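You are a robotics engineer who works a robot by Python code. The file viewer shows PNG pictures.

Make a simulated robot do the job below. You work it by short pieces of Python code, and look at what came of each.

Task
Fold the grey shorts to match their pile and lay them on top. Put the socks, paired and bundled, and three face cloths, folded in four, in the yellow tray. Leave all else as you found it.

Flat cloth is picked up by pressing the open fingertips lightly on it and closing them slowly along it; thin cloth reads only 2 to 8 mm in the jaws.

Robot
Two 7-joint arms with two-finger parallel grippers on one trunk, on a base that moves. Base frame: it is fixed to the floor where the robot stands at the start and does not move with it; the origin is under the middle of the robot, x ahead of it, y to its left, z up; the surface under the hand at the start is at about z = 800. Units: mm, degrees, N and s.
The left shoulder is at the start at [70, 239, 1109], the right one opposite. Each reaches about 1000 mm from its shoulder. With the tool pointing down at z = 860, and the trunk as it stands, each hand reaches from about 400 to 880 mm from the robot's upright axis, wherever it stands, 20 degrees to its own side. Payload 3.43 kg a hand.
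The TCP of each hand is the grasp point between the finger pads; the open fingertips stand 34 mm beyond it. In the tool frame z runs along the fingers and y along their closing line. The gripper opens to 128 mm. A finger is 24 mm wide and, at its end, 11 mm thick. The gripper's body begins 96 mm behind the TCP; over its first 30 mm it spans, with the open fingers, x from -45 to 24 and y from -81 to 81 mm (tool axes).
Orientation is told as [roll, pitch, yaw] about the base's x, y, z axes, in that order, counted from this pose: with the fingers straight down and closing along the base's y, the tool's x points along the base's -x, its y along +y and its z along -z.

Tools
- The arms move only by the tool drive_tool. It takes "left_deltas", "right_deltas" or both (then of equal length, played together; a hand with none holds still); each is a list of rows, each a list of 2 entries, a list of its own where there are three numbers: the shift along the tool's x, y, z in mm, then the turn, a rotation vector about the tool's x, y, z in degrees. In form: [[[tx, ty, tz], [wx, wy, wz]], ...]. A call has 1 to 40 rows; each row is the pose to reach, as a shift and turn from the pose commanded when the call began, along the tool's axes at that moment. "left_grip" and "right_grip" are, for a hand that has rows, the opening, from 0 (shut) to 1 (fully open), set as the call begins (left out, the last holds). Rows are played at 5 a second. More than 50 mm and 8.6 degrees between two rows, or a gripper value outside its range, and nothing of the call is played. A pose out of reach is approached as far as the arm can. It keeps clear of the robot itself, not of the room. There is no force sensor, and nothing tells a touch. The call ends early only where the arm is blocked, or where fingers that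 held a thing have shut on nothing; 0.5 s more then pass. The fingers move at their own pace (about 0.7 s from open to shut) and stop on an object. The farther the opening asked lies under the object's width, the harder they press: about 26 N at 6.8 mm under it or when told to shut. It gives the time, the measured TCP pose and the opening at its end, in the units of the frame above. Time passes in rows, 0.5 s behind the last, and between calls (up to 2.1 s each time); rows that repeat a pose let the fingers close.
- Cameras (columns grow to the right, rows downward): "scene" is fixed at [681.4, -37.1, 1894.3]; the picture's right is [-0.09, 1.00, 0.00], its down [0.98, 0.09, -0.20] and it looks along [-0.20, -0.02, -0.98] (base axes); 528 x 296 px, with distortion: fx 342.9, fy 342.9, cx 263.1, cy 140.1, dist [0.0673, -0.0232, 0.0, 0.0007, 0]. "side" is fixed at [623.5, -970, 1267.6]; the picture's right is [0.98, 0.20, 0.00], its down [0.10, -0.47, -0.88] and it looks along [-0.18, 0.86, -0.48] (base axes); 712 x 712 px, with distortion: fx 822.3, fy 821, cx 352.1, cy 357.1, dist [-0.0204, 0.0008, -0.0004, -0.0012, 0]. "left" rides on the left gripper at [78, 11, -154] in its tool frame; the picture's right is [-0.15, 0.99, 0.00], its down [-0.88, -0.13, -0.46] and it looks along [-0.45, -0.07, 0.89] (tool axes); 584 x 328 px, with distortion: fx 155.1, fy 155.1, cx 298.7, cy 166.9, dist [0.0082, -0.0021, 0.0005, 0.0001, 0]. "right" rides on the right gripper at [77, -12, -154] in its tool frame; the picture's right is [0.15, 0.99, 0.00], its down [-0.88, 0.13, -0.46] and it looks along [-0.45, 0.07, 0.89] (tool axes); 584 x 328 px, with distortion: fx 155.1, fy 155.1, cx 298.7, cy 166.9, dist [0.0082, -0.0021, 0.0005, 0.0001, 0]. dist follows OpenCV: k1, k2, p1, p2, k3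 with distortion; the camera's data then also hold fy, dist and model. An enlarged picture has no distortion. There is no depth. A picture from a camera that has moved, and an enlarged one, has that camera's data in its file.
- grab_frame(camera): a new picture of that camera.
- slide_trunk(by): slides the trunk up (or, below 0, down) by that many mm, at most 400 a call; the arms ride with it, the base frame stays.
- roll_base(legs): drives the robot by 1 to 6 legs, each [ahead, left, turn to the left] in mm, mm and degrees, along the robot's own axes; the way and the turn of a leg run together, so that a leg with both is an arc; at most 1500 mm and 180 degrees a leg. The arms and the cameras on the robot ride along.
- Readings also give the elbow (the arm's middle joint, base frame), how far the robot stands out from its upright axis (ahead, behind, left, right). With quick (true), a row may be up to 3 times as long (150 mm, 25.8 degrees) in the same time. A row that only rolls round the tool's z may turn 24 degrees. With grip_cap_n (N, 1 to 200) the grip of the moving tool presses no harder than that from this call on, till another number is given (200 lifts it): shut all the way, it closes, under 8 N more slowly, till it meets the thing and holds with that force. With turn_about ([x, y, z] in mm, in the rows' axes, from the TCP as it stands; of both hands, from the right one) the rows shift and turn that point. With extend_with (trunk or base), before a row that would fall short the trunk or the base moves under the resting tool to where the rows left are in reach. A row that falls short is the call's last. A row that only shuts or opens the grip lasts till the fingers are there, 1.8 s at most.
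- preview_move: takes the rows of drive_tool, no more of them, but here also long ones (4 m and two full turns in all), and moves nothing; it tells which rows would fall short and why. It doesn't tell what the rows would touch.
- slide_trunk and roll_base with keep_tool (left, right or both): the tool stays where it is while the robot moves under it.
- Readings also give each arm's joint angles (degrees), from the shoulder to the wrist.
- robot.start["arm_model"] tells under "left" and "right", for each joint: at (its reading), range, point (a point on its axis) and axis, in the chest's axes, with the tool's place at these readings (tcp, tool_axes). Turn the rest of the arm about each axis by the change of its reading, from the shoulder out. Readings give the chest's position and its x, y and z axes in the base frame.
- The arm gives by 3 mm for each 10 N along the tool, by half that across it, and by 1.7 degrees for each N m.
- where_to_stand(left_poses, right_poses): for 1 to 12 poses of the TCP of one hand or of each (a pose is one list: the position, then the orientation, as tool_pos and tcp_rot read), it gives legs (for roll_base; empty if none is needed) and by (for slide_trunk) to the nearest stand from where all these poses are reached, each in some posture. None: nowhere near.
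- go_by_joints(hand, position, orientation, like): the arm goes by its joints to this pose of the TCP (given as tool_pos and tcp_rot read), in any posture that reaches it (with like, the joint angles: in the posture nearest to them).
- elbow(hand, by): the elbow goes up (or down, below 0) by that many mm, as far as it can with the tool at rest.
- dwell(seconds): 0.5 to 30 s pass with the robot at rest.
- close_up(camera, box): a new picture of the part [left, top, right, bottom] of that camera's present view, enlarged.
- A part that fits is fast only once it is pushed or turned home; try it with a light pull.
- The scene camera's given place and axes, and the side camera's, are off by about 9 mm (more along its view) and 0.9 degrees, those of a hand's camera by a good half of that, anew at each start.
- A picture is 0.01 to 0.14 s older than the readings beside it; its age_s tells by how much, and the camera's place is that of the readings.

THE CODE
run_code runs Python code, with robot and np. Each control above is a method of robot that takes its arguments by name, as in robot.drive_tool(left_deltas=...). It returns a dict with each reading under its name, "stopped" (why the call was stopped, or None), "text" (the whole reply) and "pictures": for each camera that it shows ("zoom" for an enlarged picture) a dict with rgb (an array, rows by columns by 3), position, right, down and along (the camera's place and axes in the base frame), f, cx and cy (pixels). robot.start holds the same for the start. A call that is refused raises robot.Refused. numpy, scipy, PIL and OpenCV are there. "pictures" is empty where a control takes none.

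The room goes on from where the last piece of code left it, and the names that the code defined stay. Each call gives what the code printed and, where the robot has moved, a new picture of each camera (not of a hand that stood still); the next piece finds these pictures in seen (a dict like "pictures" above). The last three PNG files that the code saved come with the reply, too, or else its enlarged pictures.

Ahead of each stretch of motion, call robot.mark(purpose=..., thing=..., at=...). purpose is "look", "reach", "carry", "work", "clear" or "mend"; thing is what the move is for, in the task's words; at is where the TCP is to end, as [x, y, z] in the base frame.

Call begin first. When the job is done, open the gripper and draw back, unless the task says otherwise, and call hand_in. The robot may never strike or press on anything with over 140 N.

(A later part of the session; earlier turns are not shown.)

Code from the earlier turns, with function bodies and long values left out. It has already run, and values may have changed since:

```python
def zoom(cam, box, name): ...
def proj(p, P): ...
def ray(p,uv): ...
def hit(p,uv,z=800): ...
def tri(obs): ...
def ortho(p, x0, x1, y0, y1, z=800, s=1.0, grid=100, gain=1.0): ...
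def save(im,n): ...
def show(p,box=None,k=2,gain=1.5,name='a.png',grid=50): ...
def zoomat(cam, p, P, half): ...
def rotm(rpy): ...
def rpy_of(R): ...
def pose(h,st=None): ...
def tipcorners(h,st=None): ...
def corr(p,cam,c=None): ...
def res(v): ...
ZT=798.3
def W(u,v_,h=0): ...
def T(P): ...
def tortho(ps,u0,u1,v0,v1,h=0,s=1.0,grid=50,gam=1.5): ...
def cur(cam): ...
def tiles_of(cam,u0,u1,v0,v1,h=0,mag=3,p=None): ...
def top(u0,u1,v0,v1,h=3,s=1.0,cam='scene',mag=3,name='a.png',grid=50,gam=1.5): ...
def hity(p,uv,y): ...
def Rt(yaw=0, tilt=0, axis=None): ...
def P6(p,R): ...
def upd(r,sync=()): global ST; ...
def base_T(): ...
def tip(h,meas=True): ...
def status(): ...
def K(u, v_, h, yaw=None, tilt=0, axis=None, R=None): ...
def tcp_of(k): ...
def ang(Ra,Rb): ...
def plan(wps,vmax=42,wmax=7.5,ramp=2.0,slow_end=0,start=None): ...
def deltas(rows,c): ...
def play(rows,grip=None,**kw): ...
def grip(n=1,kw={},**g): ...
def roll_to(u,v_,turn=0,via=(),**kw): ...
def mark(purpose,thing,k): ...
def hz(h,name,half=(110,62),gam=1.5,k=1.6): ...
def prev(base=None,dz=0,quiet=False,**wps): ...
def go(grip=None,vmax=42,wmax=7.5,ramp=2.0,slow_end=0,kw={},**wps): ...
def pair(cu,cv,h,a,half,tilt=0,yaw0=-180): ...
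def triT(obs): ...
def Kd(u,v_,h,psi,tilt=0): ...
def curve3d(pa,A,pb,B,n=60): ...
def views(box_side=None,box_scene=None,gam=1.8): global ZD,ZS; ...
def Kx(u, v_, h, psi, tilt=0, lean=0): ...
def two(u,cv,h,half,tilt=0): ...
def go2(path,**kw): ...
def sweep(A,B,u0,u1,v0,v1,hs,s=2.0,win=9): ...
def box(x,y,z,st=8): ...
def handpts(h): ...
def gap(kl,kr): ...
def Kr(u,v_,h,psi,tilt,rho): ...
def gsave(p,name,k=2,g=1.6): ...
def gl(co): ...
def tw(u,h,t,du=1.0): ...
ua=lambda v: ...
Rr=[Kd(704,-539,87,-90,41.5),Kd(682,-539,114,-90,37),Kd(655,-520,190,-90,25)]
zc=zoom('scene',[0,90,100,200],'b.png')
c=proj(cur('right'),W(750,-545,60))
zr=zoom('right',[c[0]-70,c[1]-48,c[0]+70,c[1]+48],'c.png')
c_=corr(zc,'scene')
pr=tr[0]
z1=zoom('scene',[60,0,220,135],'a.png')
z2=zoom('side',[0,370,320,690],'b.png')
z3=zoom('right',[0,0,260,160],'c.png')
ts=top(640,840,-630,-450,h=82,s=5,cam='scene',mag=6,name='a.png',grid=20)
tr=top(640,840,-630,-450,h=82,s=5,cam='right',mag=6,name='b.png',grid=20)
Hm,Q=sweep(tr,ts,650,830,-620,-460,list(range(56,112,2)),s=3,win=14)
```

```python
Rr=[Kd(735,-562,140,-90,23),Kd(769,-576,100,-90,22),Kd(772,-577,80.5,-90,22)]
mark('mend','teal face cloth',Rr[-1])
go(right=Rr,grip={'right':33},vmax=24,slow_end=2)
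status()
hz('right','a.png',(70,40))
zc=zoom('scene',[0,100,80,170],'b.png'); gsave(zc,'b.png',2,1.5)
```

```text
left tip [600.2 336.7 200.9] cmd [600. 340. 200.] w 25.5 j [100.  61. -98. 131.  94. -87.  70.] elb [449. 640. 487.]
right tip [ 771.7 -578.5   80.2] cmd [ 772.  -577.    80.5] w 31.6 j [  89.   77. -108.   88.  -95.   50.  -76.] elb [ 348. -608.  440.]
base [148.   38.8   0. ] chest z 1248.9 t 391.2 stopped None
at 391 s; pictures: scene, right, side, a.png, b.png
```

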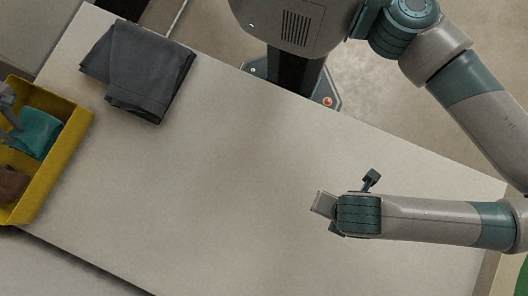

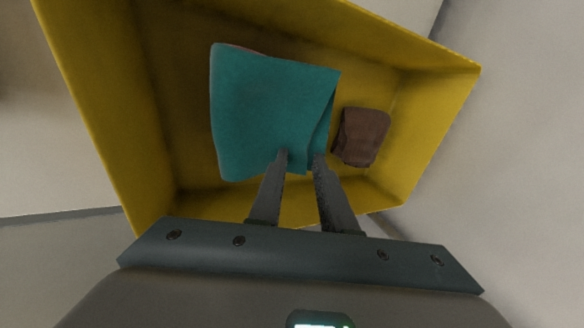

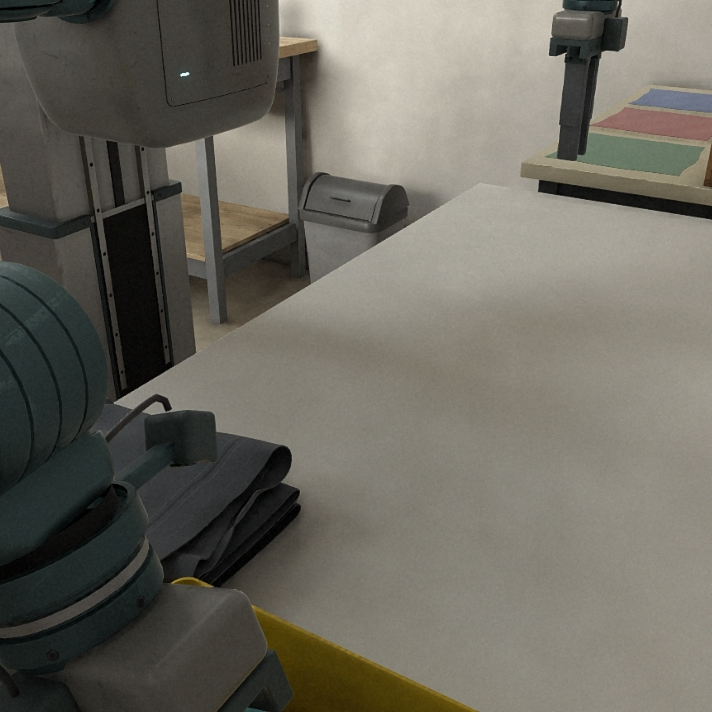

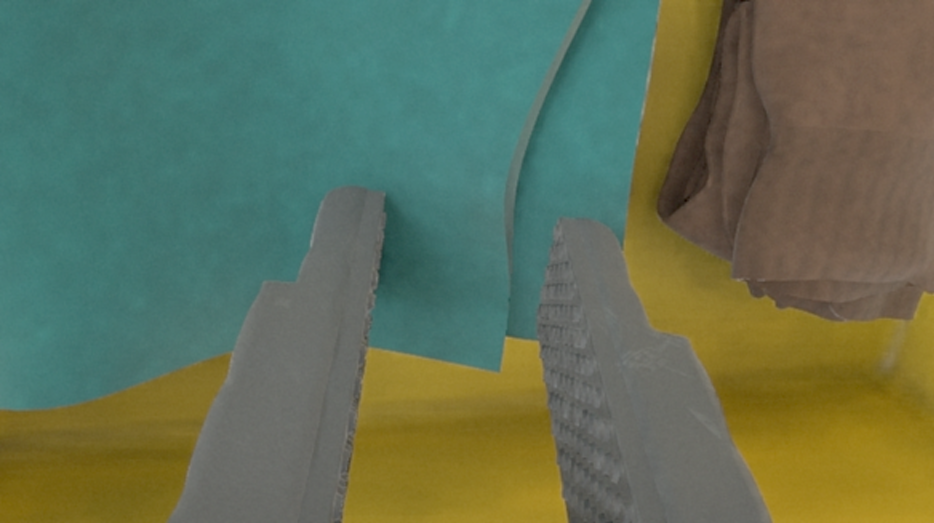

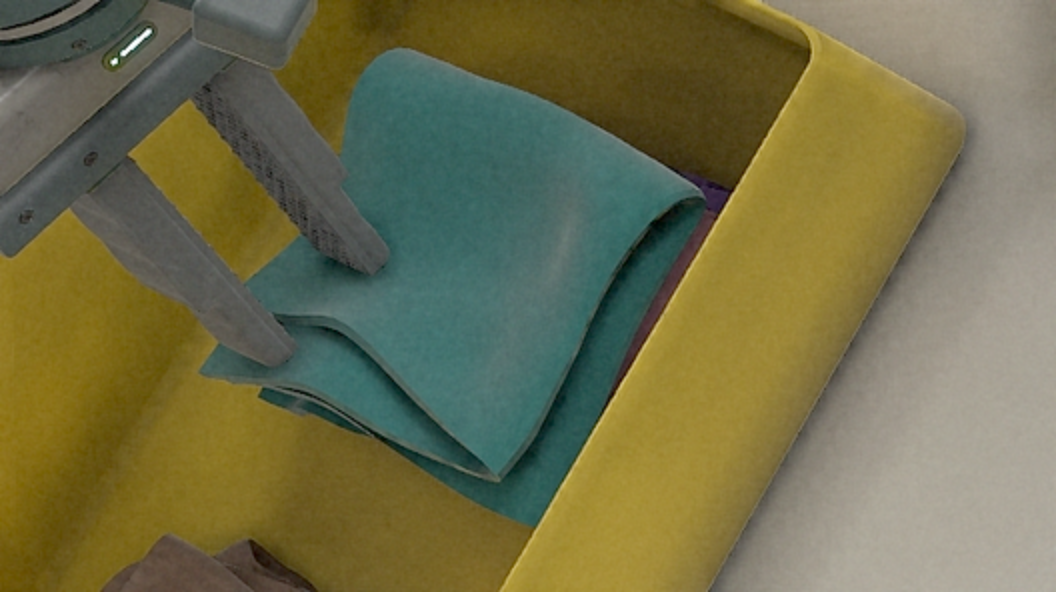

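```python
grip(5,right=0,kw={'grip_cap_n':22})
status()
hz('right','a.png',(90,52))
zc=zoom('scene',[0,100,80,170],'b.png'); gsave(zc,'b.png',2,1.5)
ts=top(640,840,-630,-450,h=82,s=5,cam='scene',mag=6,name='c.png',grid=20)
```

```text
left tip [600.4 336.8 200.8] cmd [600. 340. 200.] w 25.5 j [100.  61. -98. 131.  94. -87.  70.] elb [449. 640. 487.]
right tip [ 771.3 -578.7   79.6] cmd [ 772.  -577.    80.5] w 2.5 j [  89.   77. -108.   88.  -95.   50.  -76.] elb [ 348. -608.  440.]
base [148.   38.8   0. ] chest z 1248.9 t 393.4 stopped None
at 393 s; pictures: scene, right, side, a.png, b.png, c.png
```

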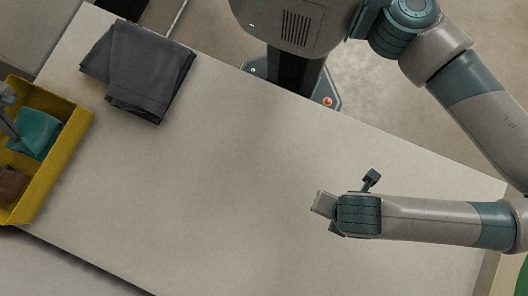

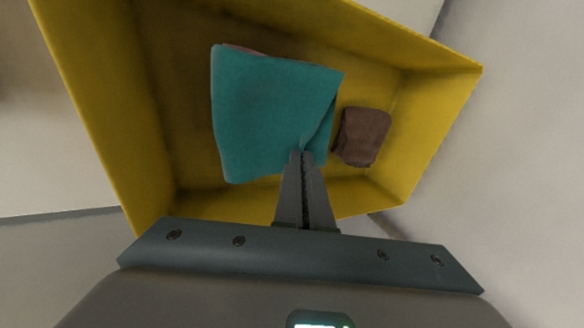

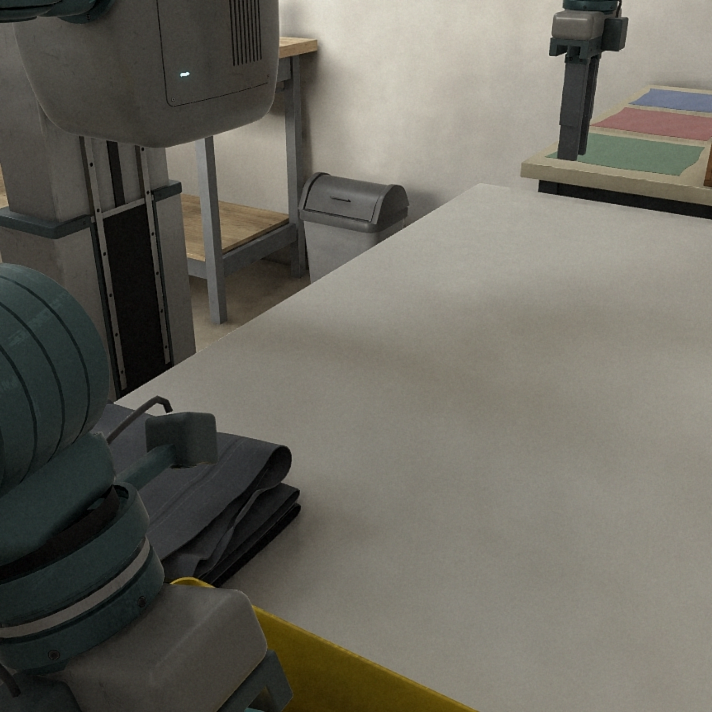

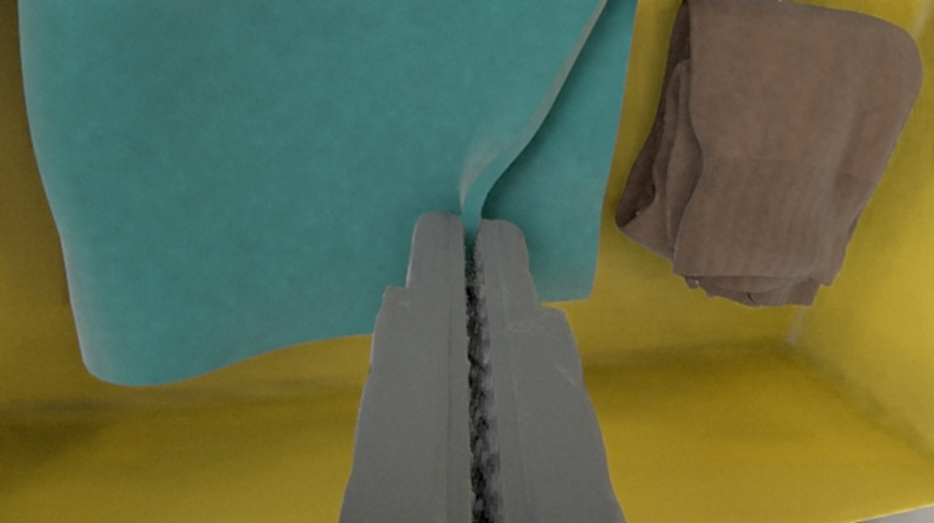

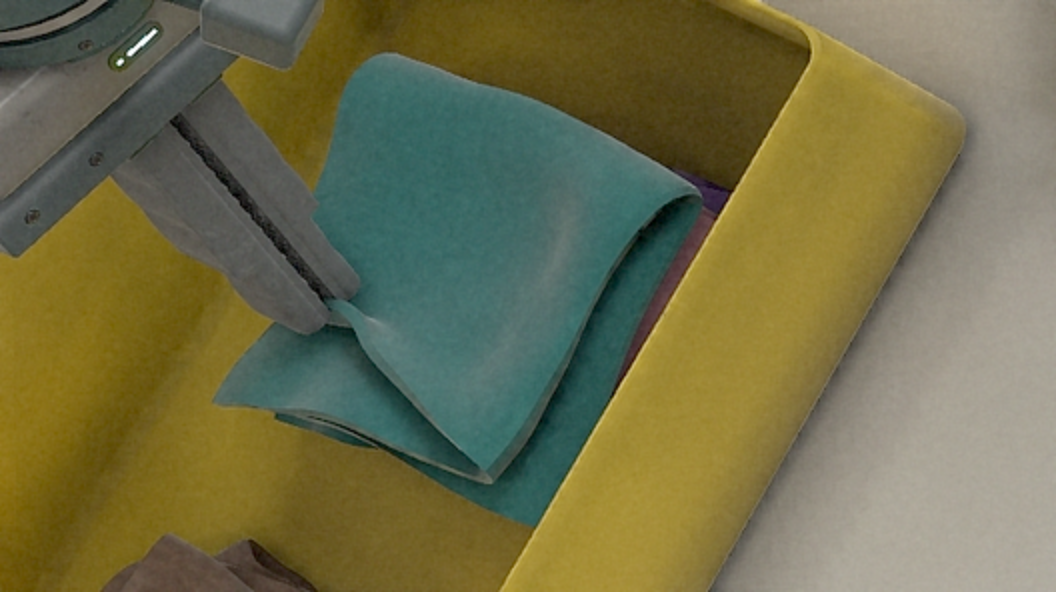

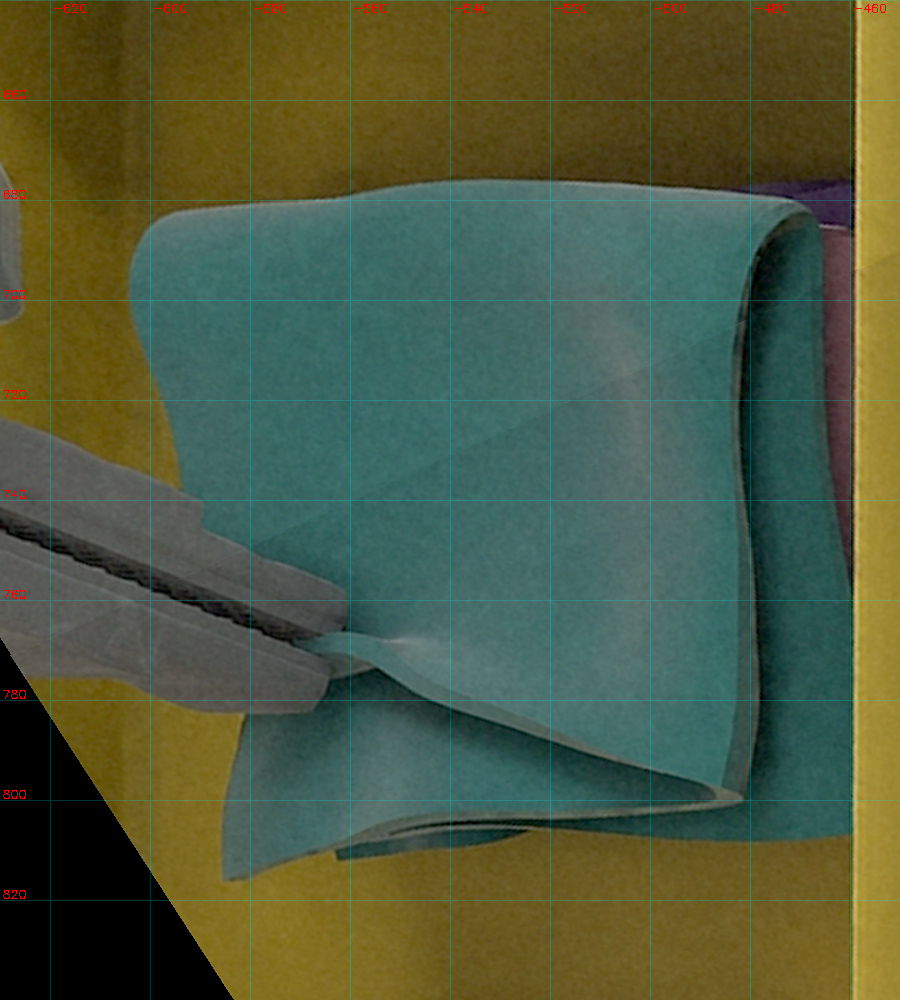

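```python
mark('mend','teal face cloth',Kd(789,-575,91,-90,12))
go(right=[Kd(776,-577,89,-90,19),Kd(789,-575,91,-90,12)],vmax=7,wmax=3,slow_end=1)
status()
hz('right','a.png',(90,52))
ts=top(640,840,-630,-450,h=82,s=5,cam='scene',mag=6,name='c.png',grid=20)
```

```text
left tip [600.4 336.8 200.8] cmd [600. 340. 200.] w 25.5 j [100.  61. -98. 131.  94. -87.  70.] elb [449. 640. 487.]
right tip [ 788.8 -576.7   90.4] cmd [ 789. -575.   91.] w 2.5 j [  93.   69. -110.   77.  -87.   61.  -82.] elb [ 402. -587.  449.]
base [148.   38.8   0. ] chest z 1248.3 t 395.1 stopped None
at 395 s; pictures: scene, right, side, a.png, c.png
```

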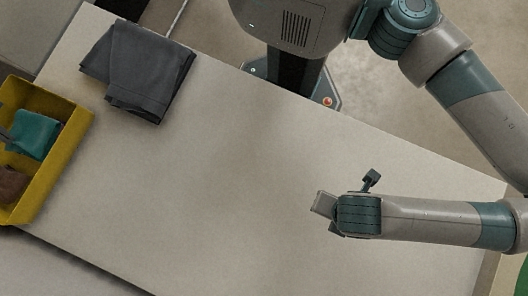

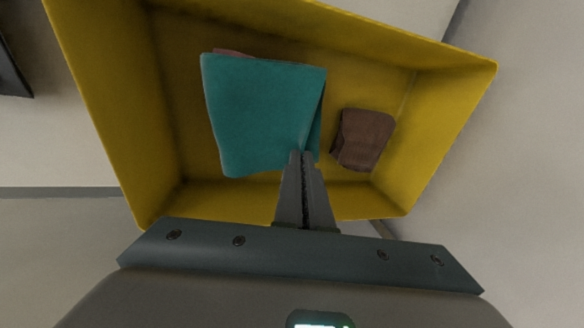

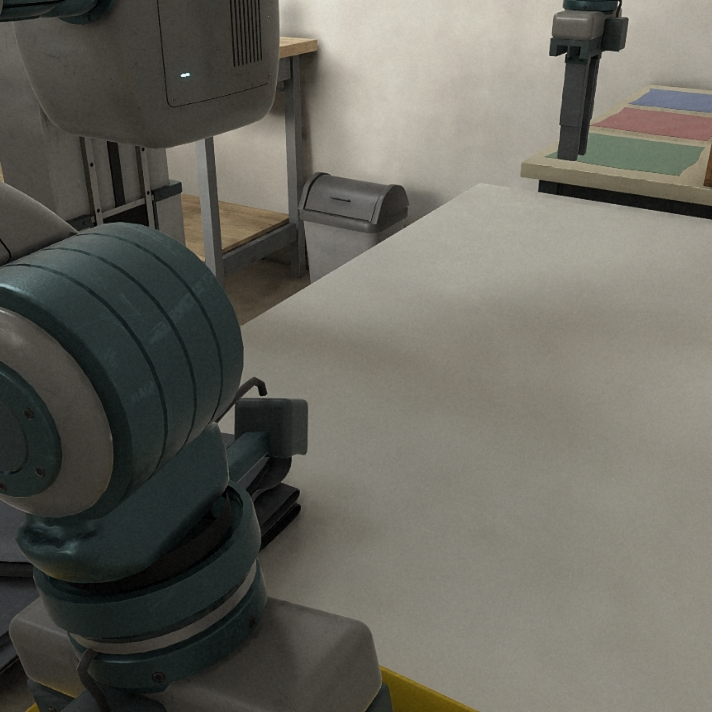

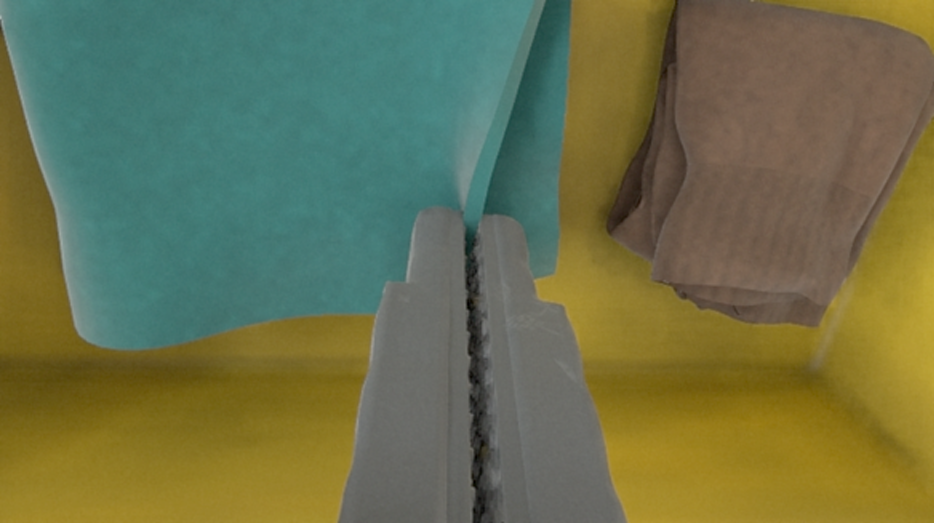

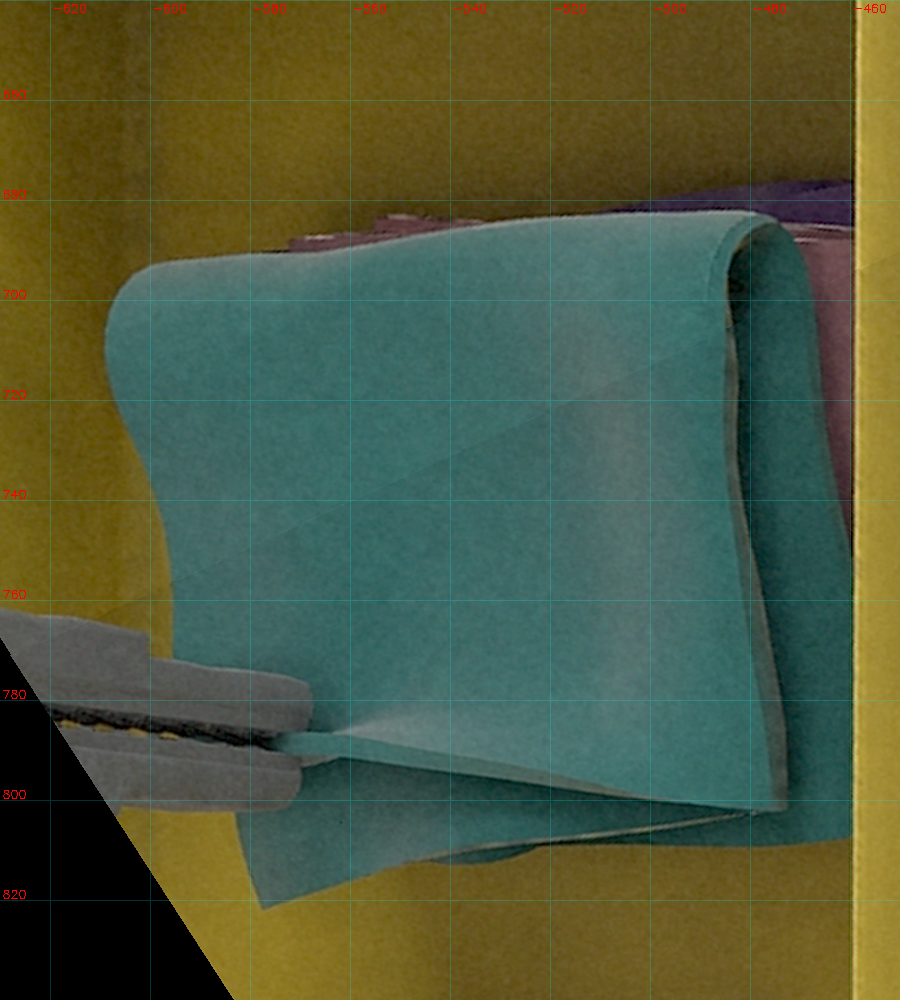

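```python
Rr=[Kd(792,-573,92,-90,12),Kd(797,-571,122,-90,11),Kd(775,-545,195,-90,10)]
mark('clear','teal face cloth',Rr[-1])
go(right=Rr,grip={'right':30},vmax=16,ramp=3.0,slow_end=1)
status()
ts=top(640,850,-640,-450,h=82,s=5,cam='scene',mag=6,name='a.png',grid=20)
tr=top(640,850,-640,-450,h=82,s=5,cam='right',mag=6,name='b.png',grid=20)
zc=zoom('scene',[0,100,80,170],'c.png'); gsave(zc,'c.png',2,1.5)
```

```text
left tip [600.2 336.8 200.8] cmd [600. 340. 200.] w 25.5 j [100.  61. -98. 131.  94. -87.  70.] elb [449. 640. 487.]
right tip [ 774.6 -546.8  193.9] cmd [ 775. -545.  195.] w 29.5 j [ 103.   71. -106.   84.  -88.   77.  -77.] elb [ 389. -592.  480.]
base [148.   38.8   0. ] chest z 1248.3 t 397.8 stopped None
at 398 s; pictures: scene, right, side, a.png, b.png, c.png
```

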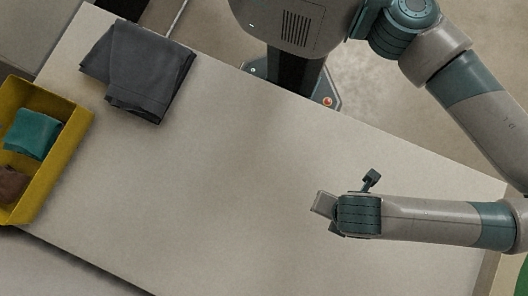

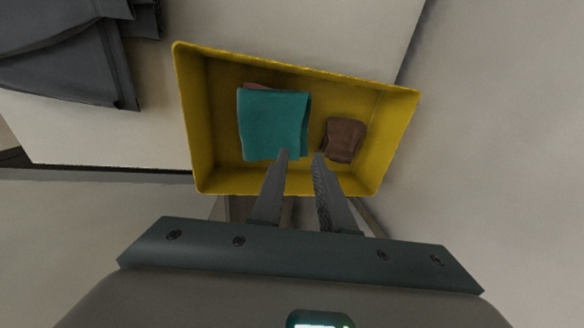

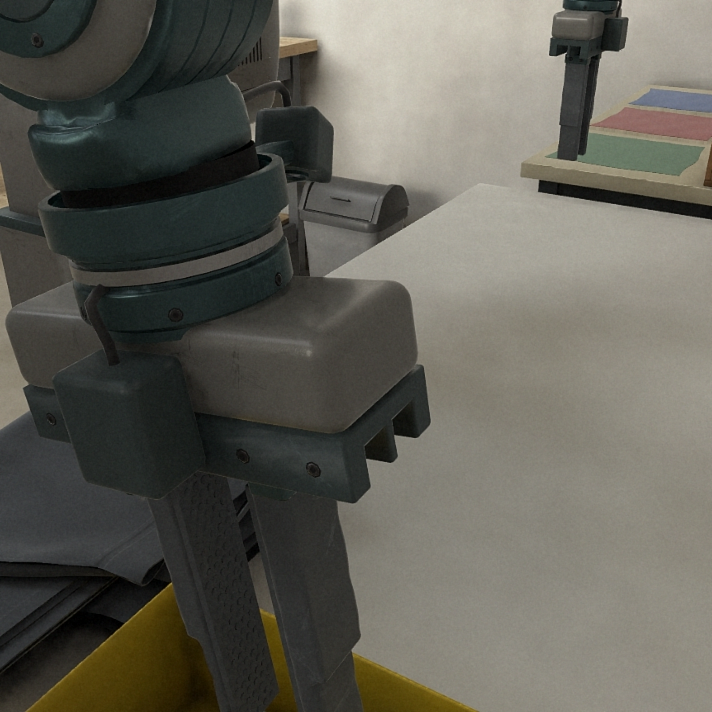

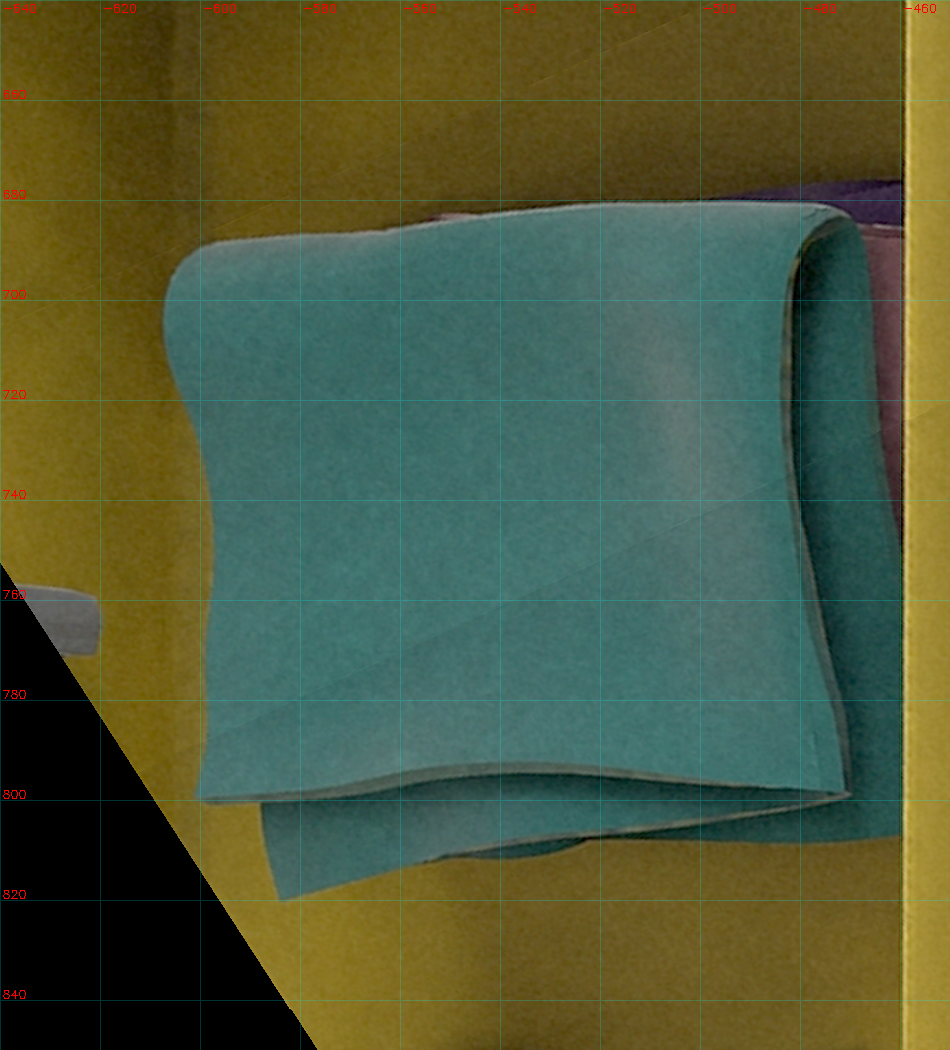

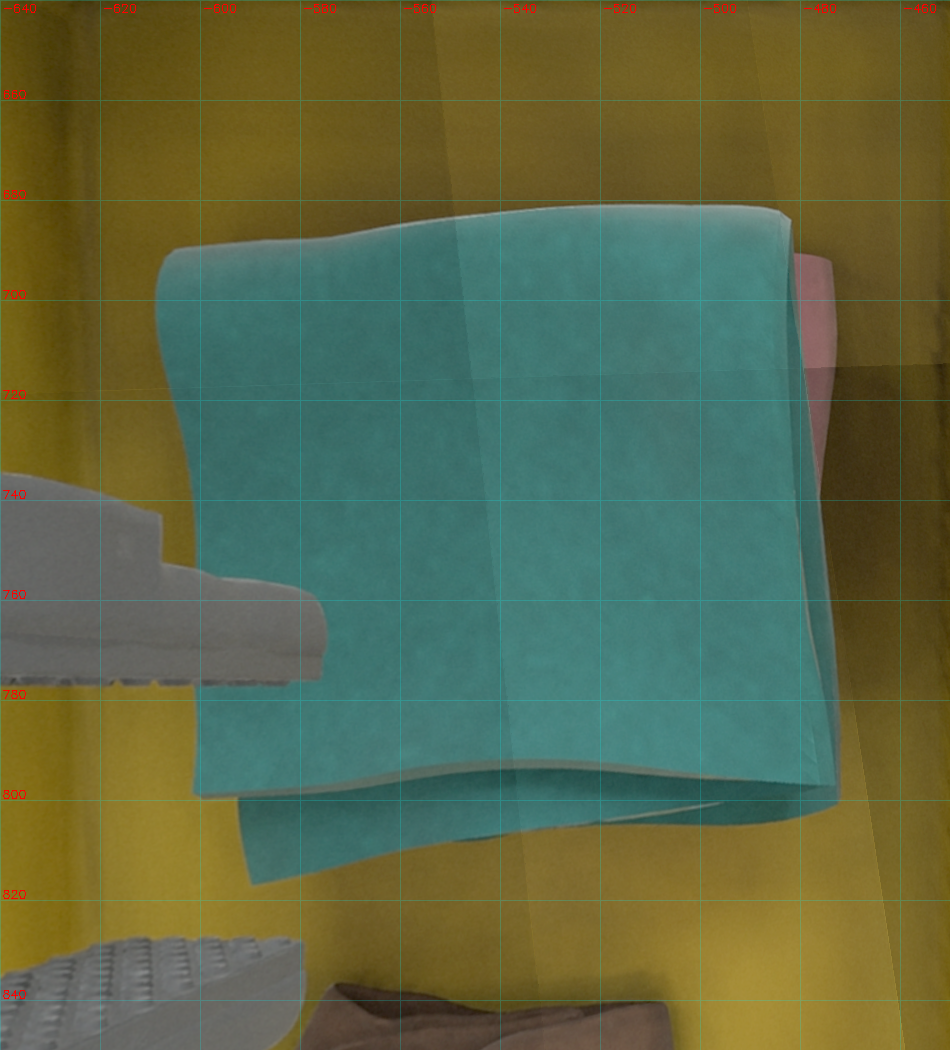

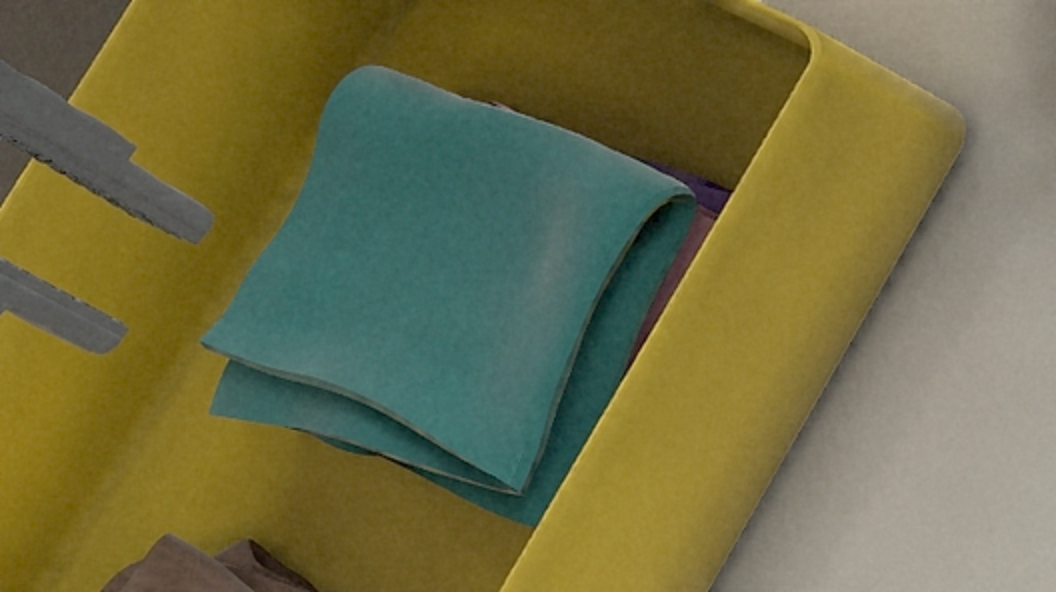

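```python
Rr=[Kd(720,-470,235,-92,6),Kd(640,-330,255,-95,0)]
L=[Kd(590,340,220,0,0),Kd(575,345,245,0,0)]
mark('clear','yellow tray',Rr[-1])
go(left=L,right=Rr,grip={'right':90,'left':90},vmax=38,slow_end=1)
robot.dwell(seconds=1.5)
status()
zc=zoom('scene',[0,0,230,235],'a.png'); gsave(zc,'a.png',2,1.5)
c=proj(cur('right'),W(800,-550,60)); print(c)
zr=zoom('right',[max(0,c[0]-80),c[1]-50,c[0]+80,c[1]+50],'b.png'); gsave(zr,'b.png',2,1.7)
```

```text
left tip [575.6 342.8 245.5] cmd [575. 345. 245.] w 89.5 j [105.  63. -95. 134. 100. -92.  71.] elb [432. 649. 503.]
right tip [ 639.8 -331.5  254.9] cmd [ 640. -330.  255.] w 89.7 j [ 112.   67. -104.  120.  -80.   91.  -32.] elb [ 406. -580.  516.]
base [148.   38.8   0. ] chest z 1247.5 t 400.7 stopped None
[346.66581444 198.94852176]
at 402 s; pictures: scene, right, left, side, a.png, b.png
```

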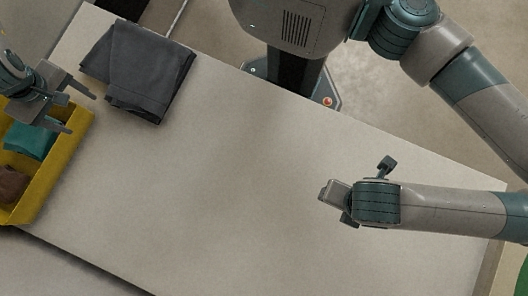

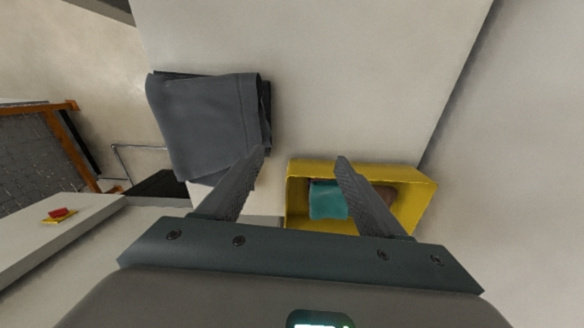

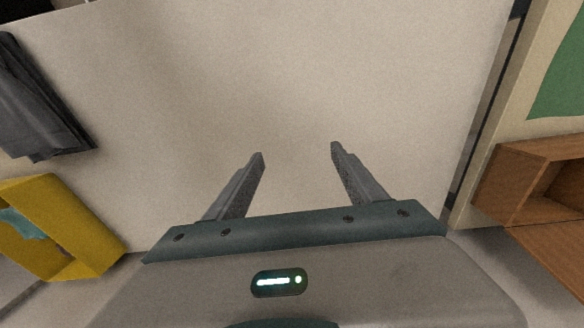

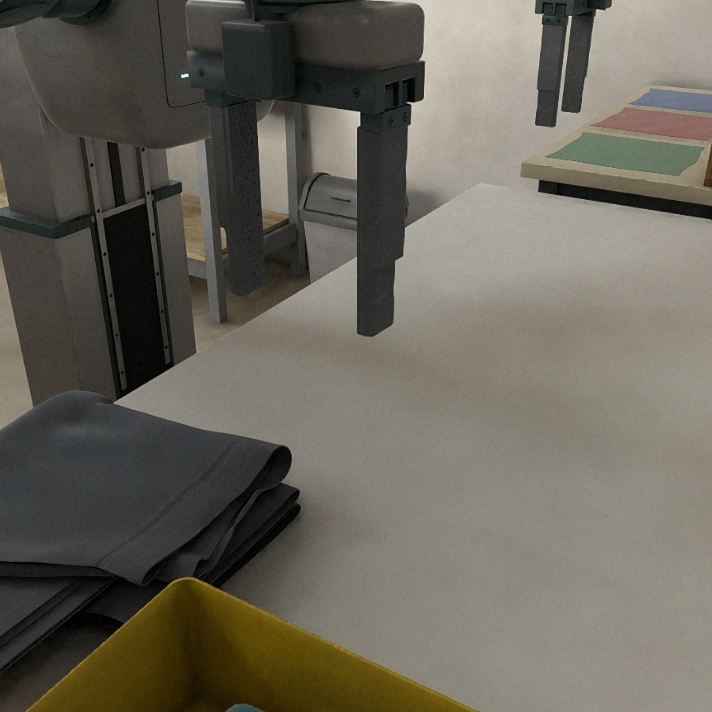

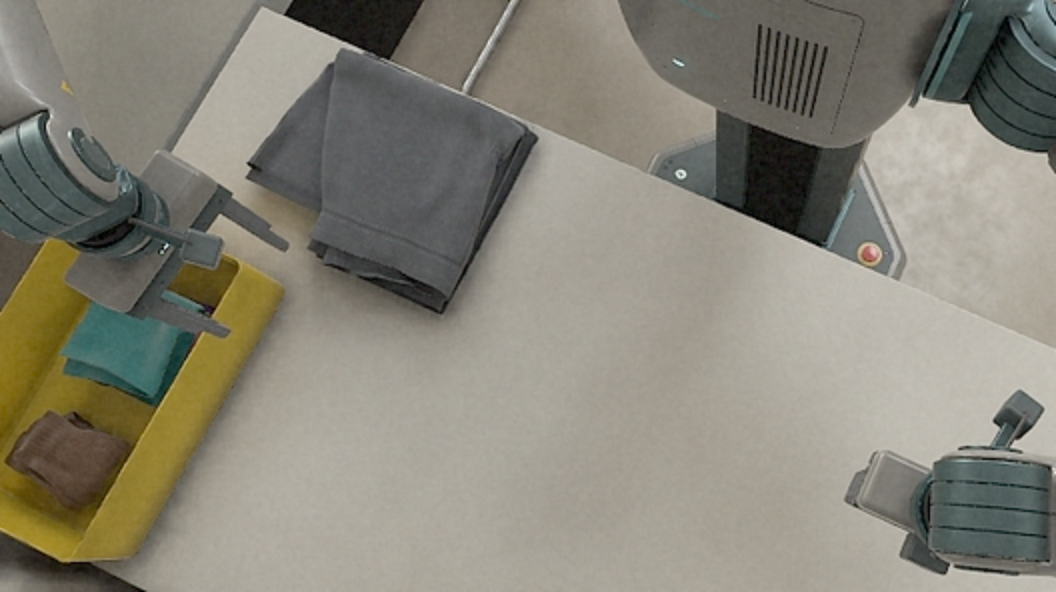

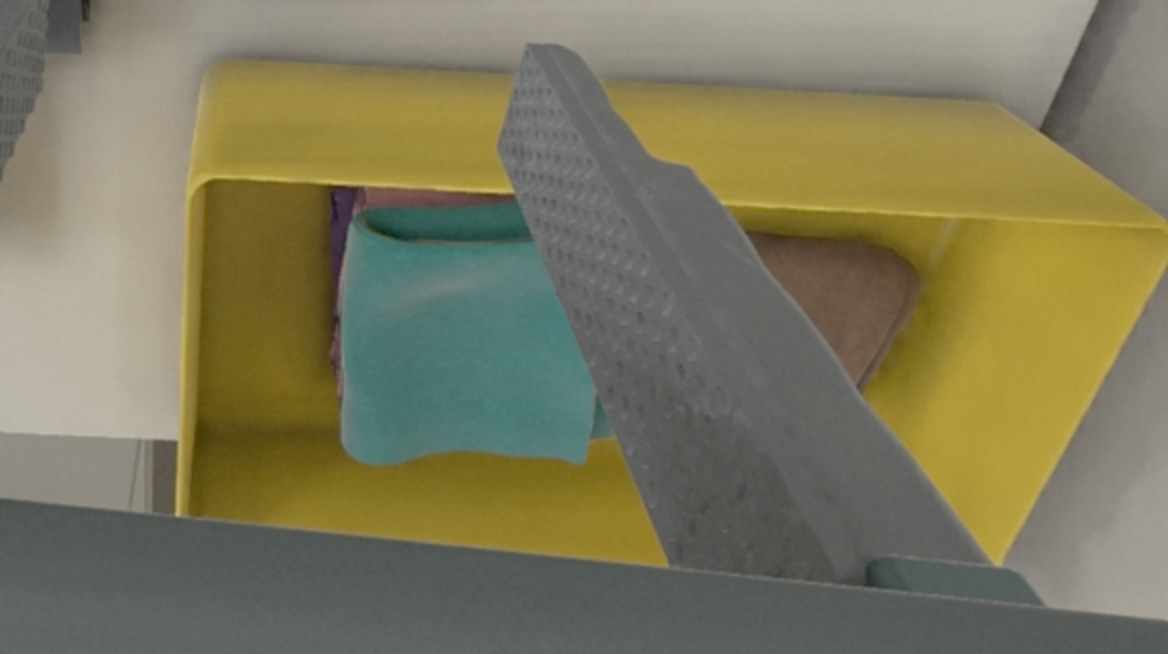

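Request:
hand_in()

```text
Handed in.
```

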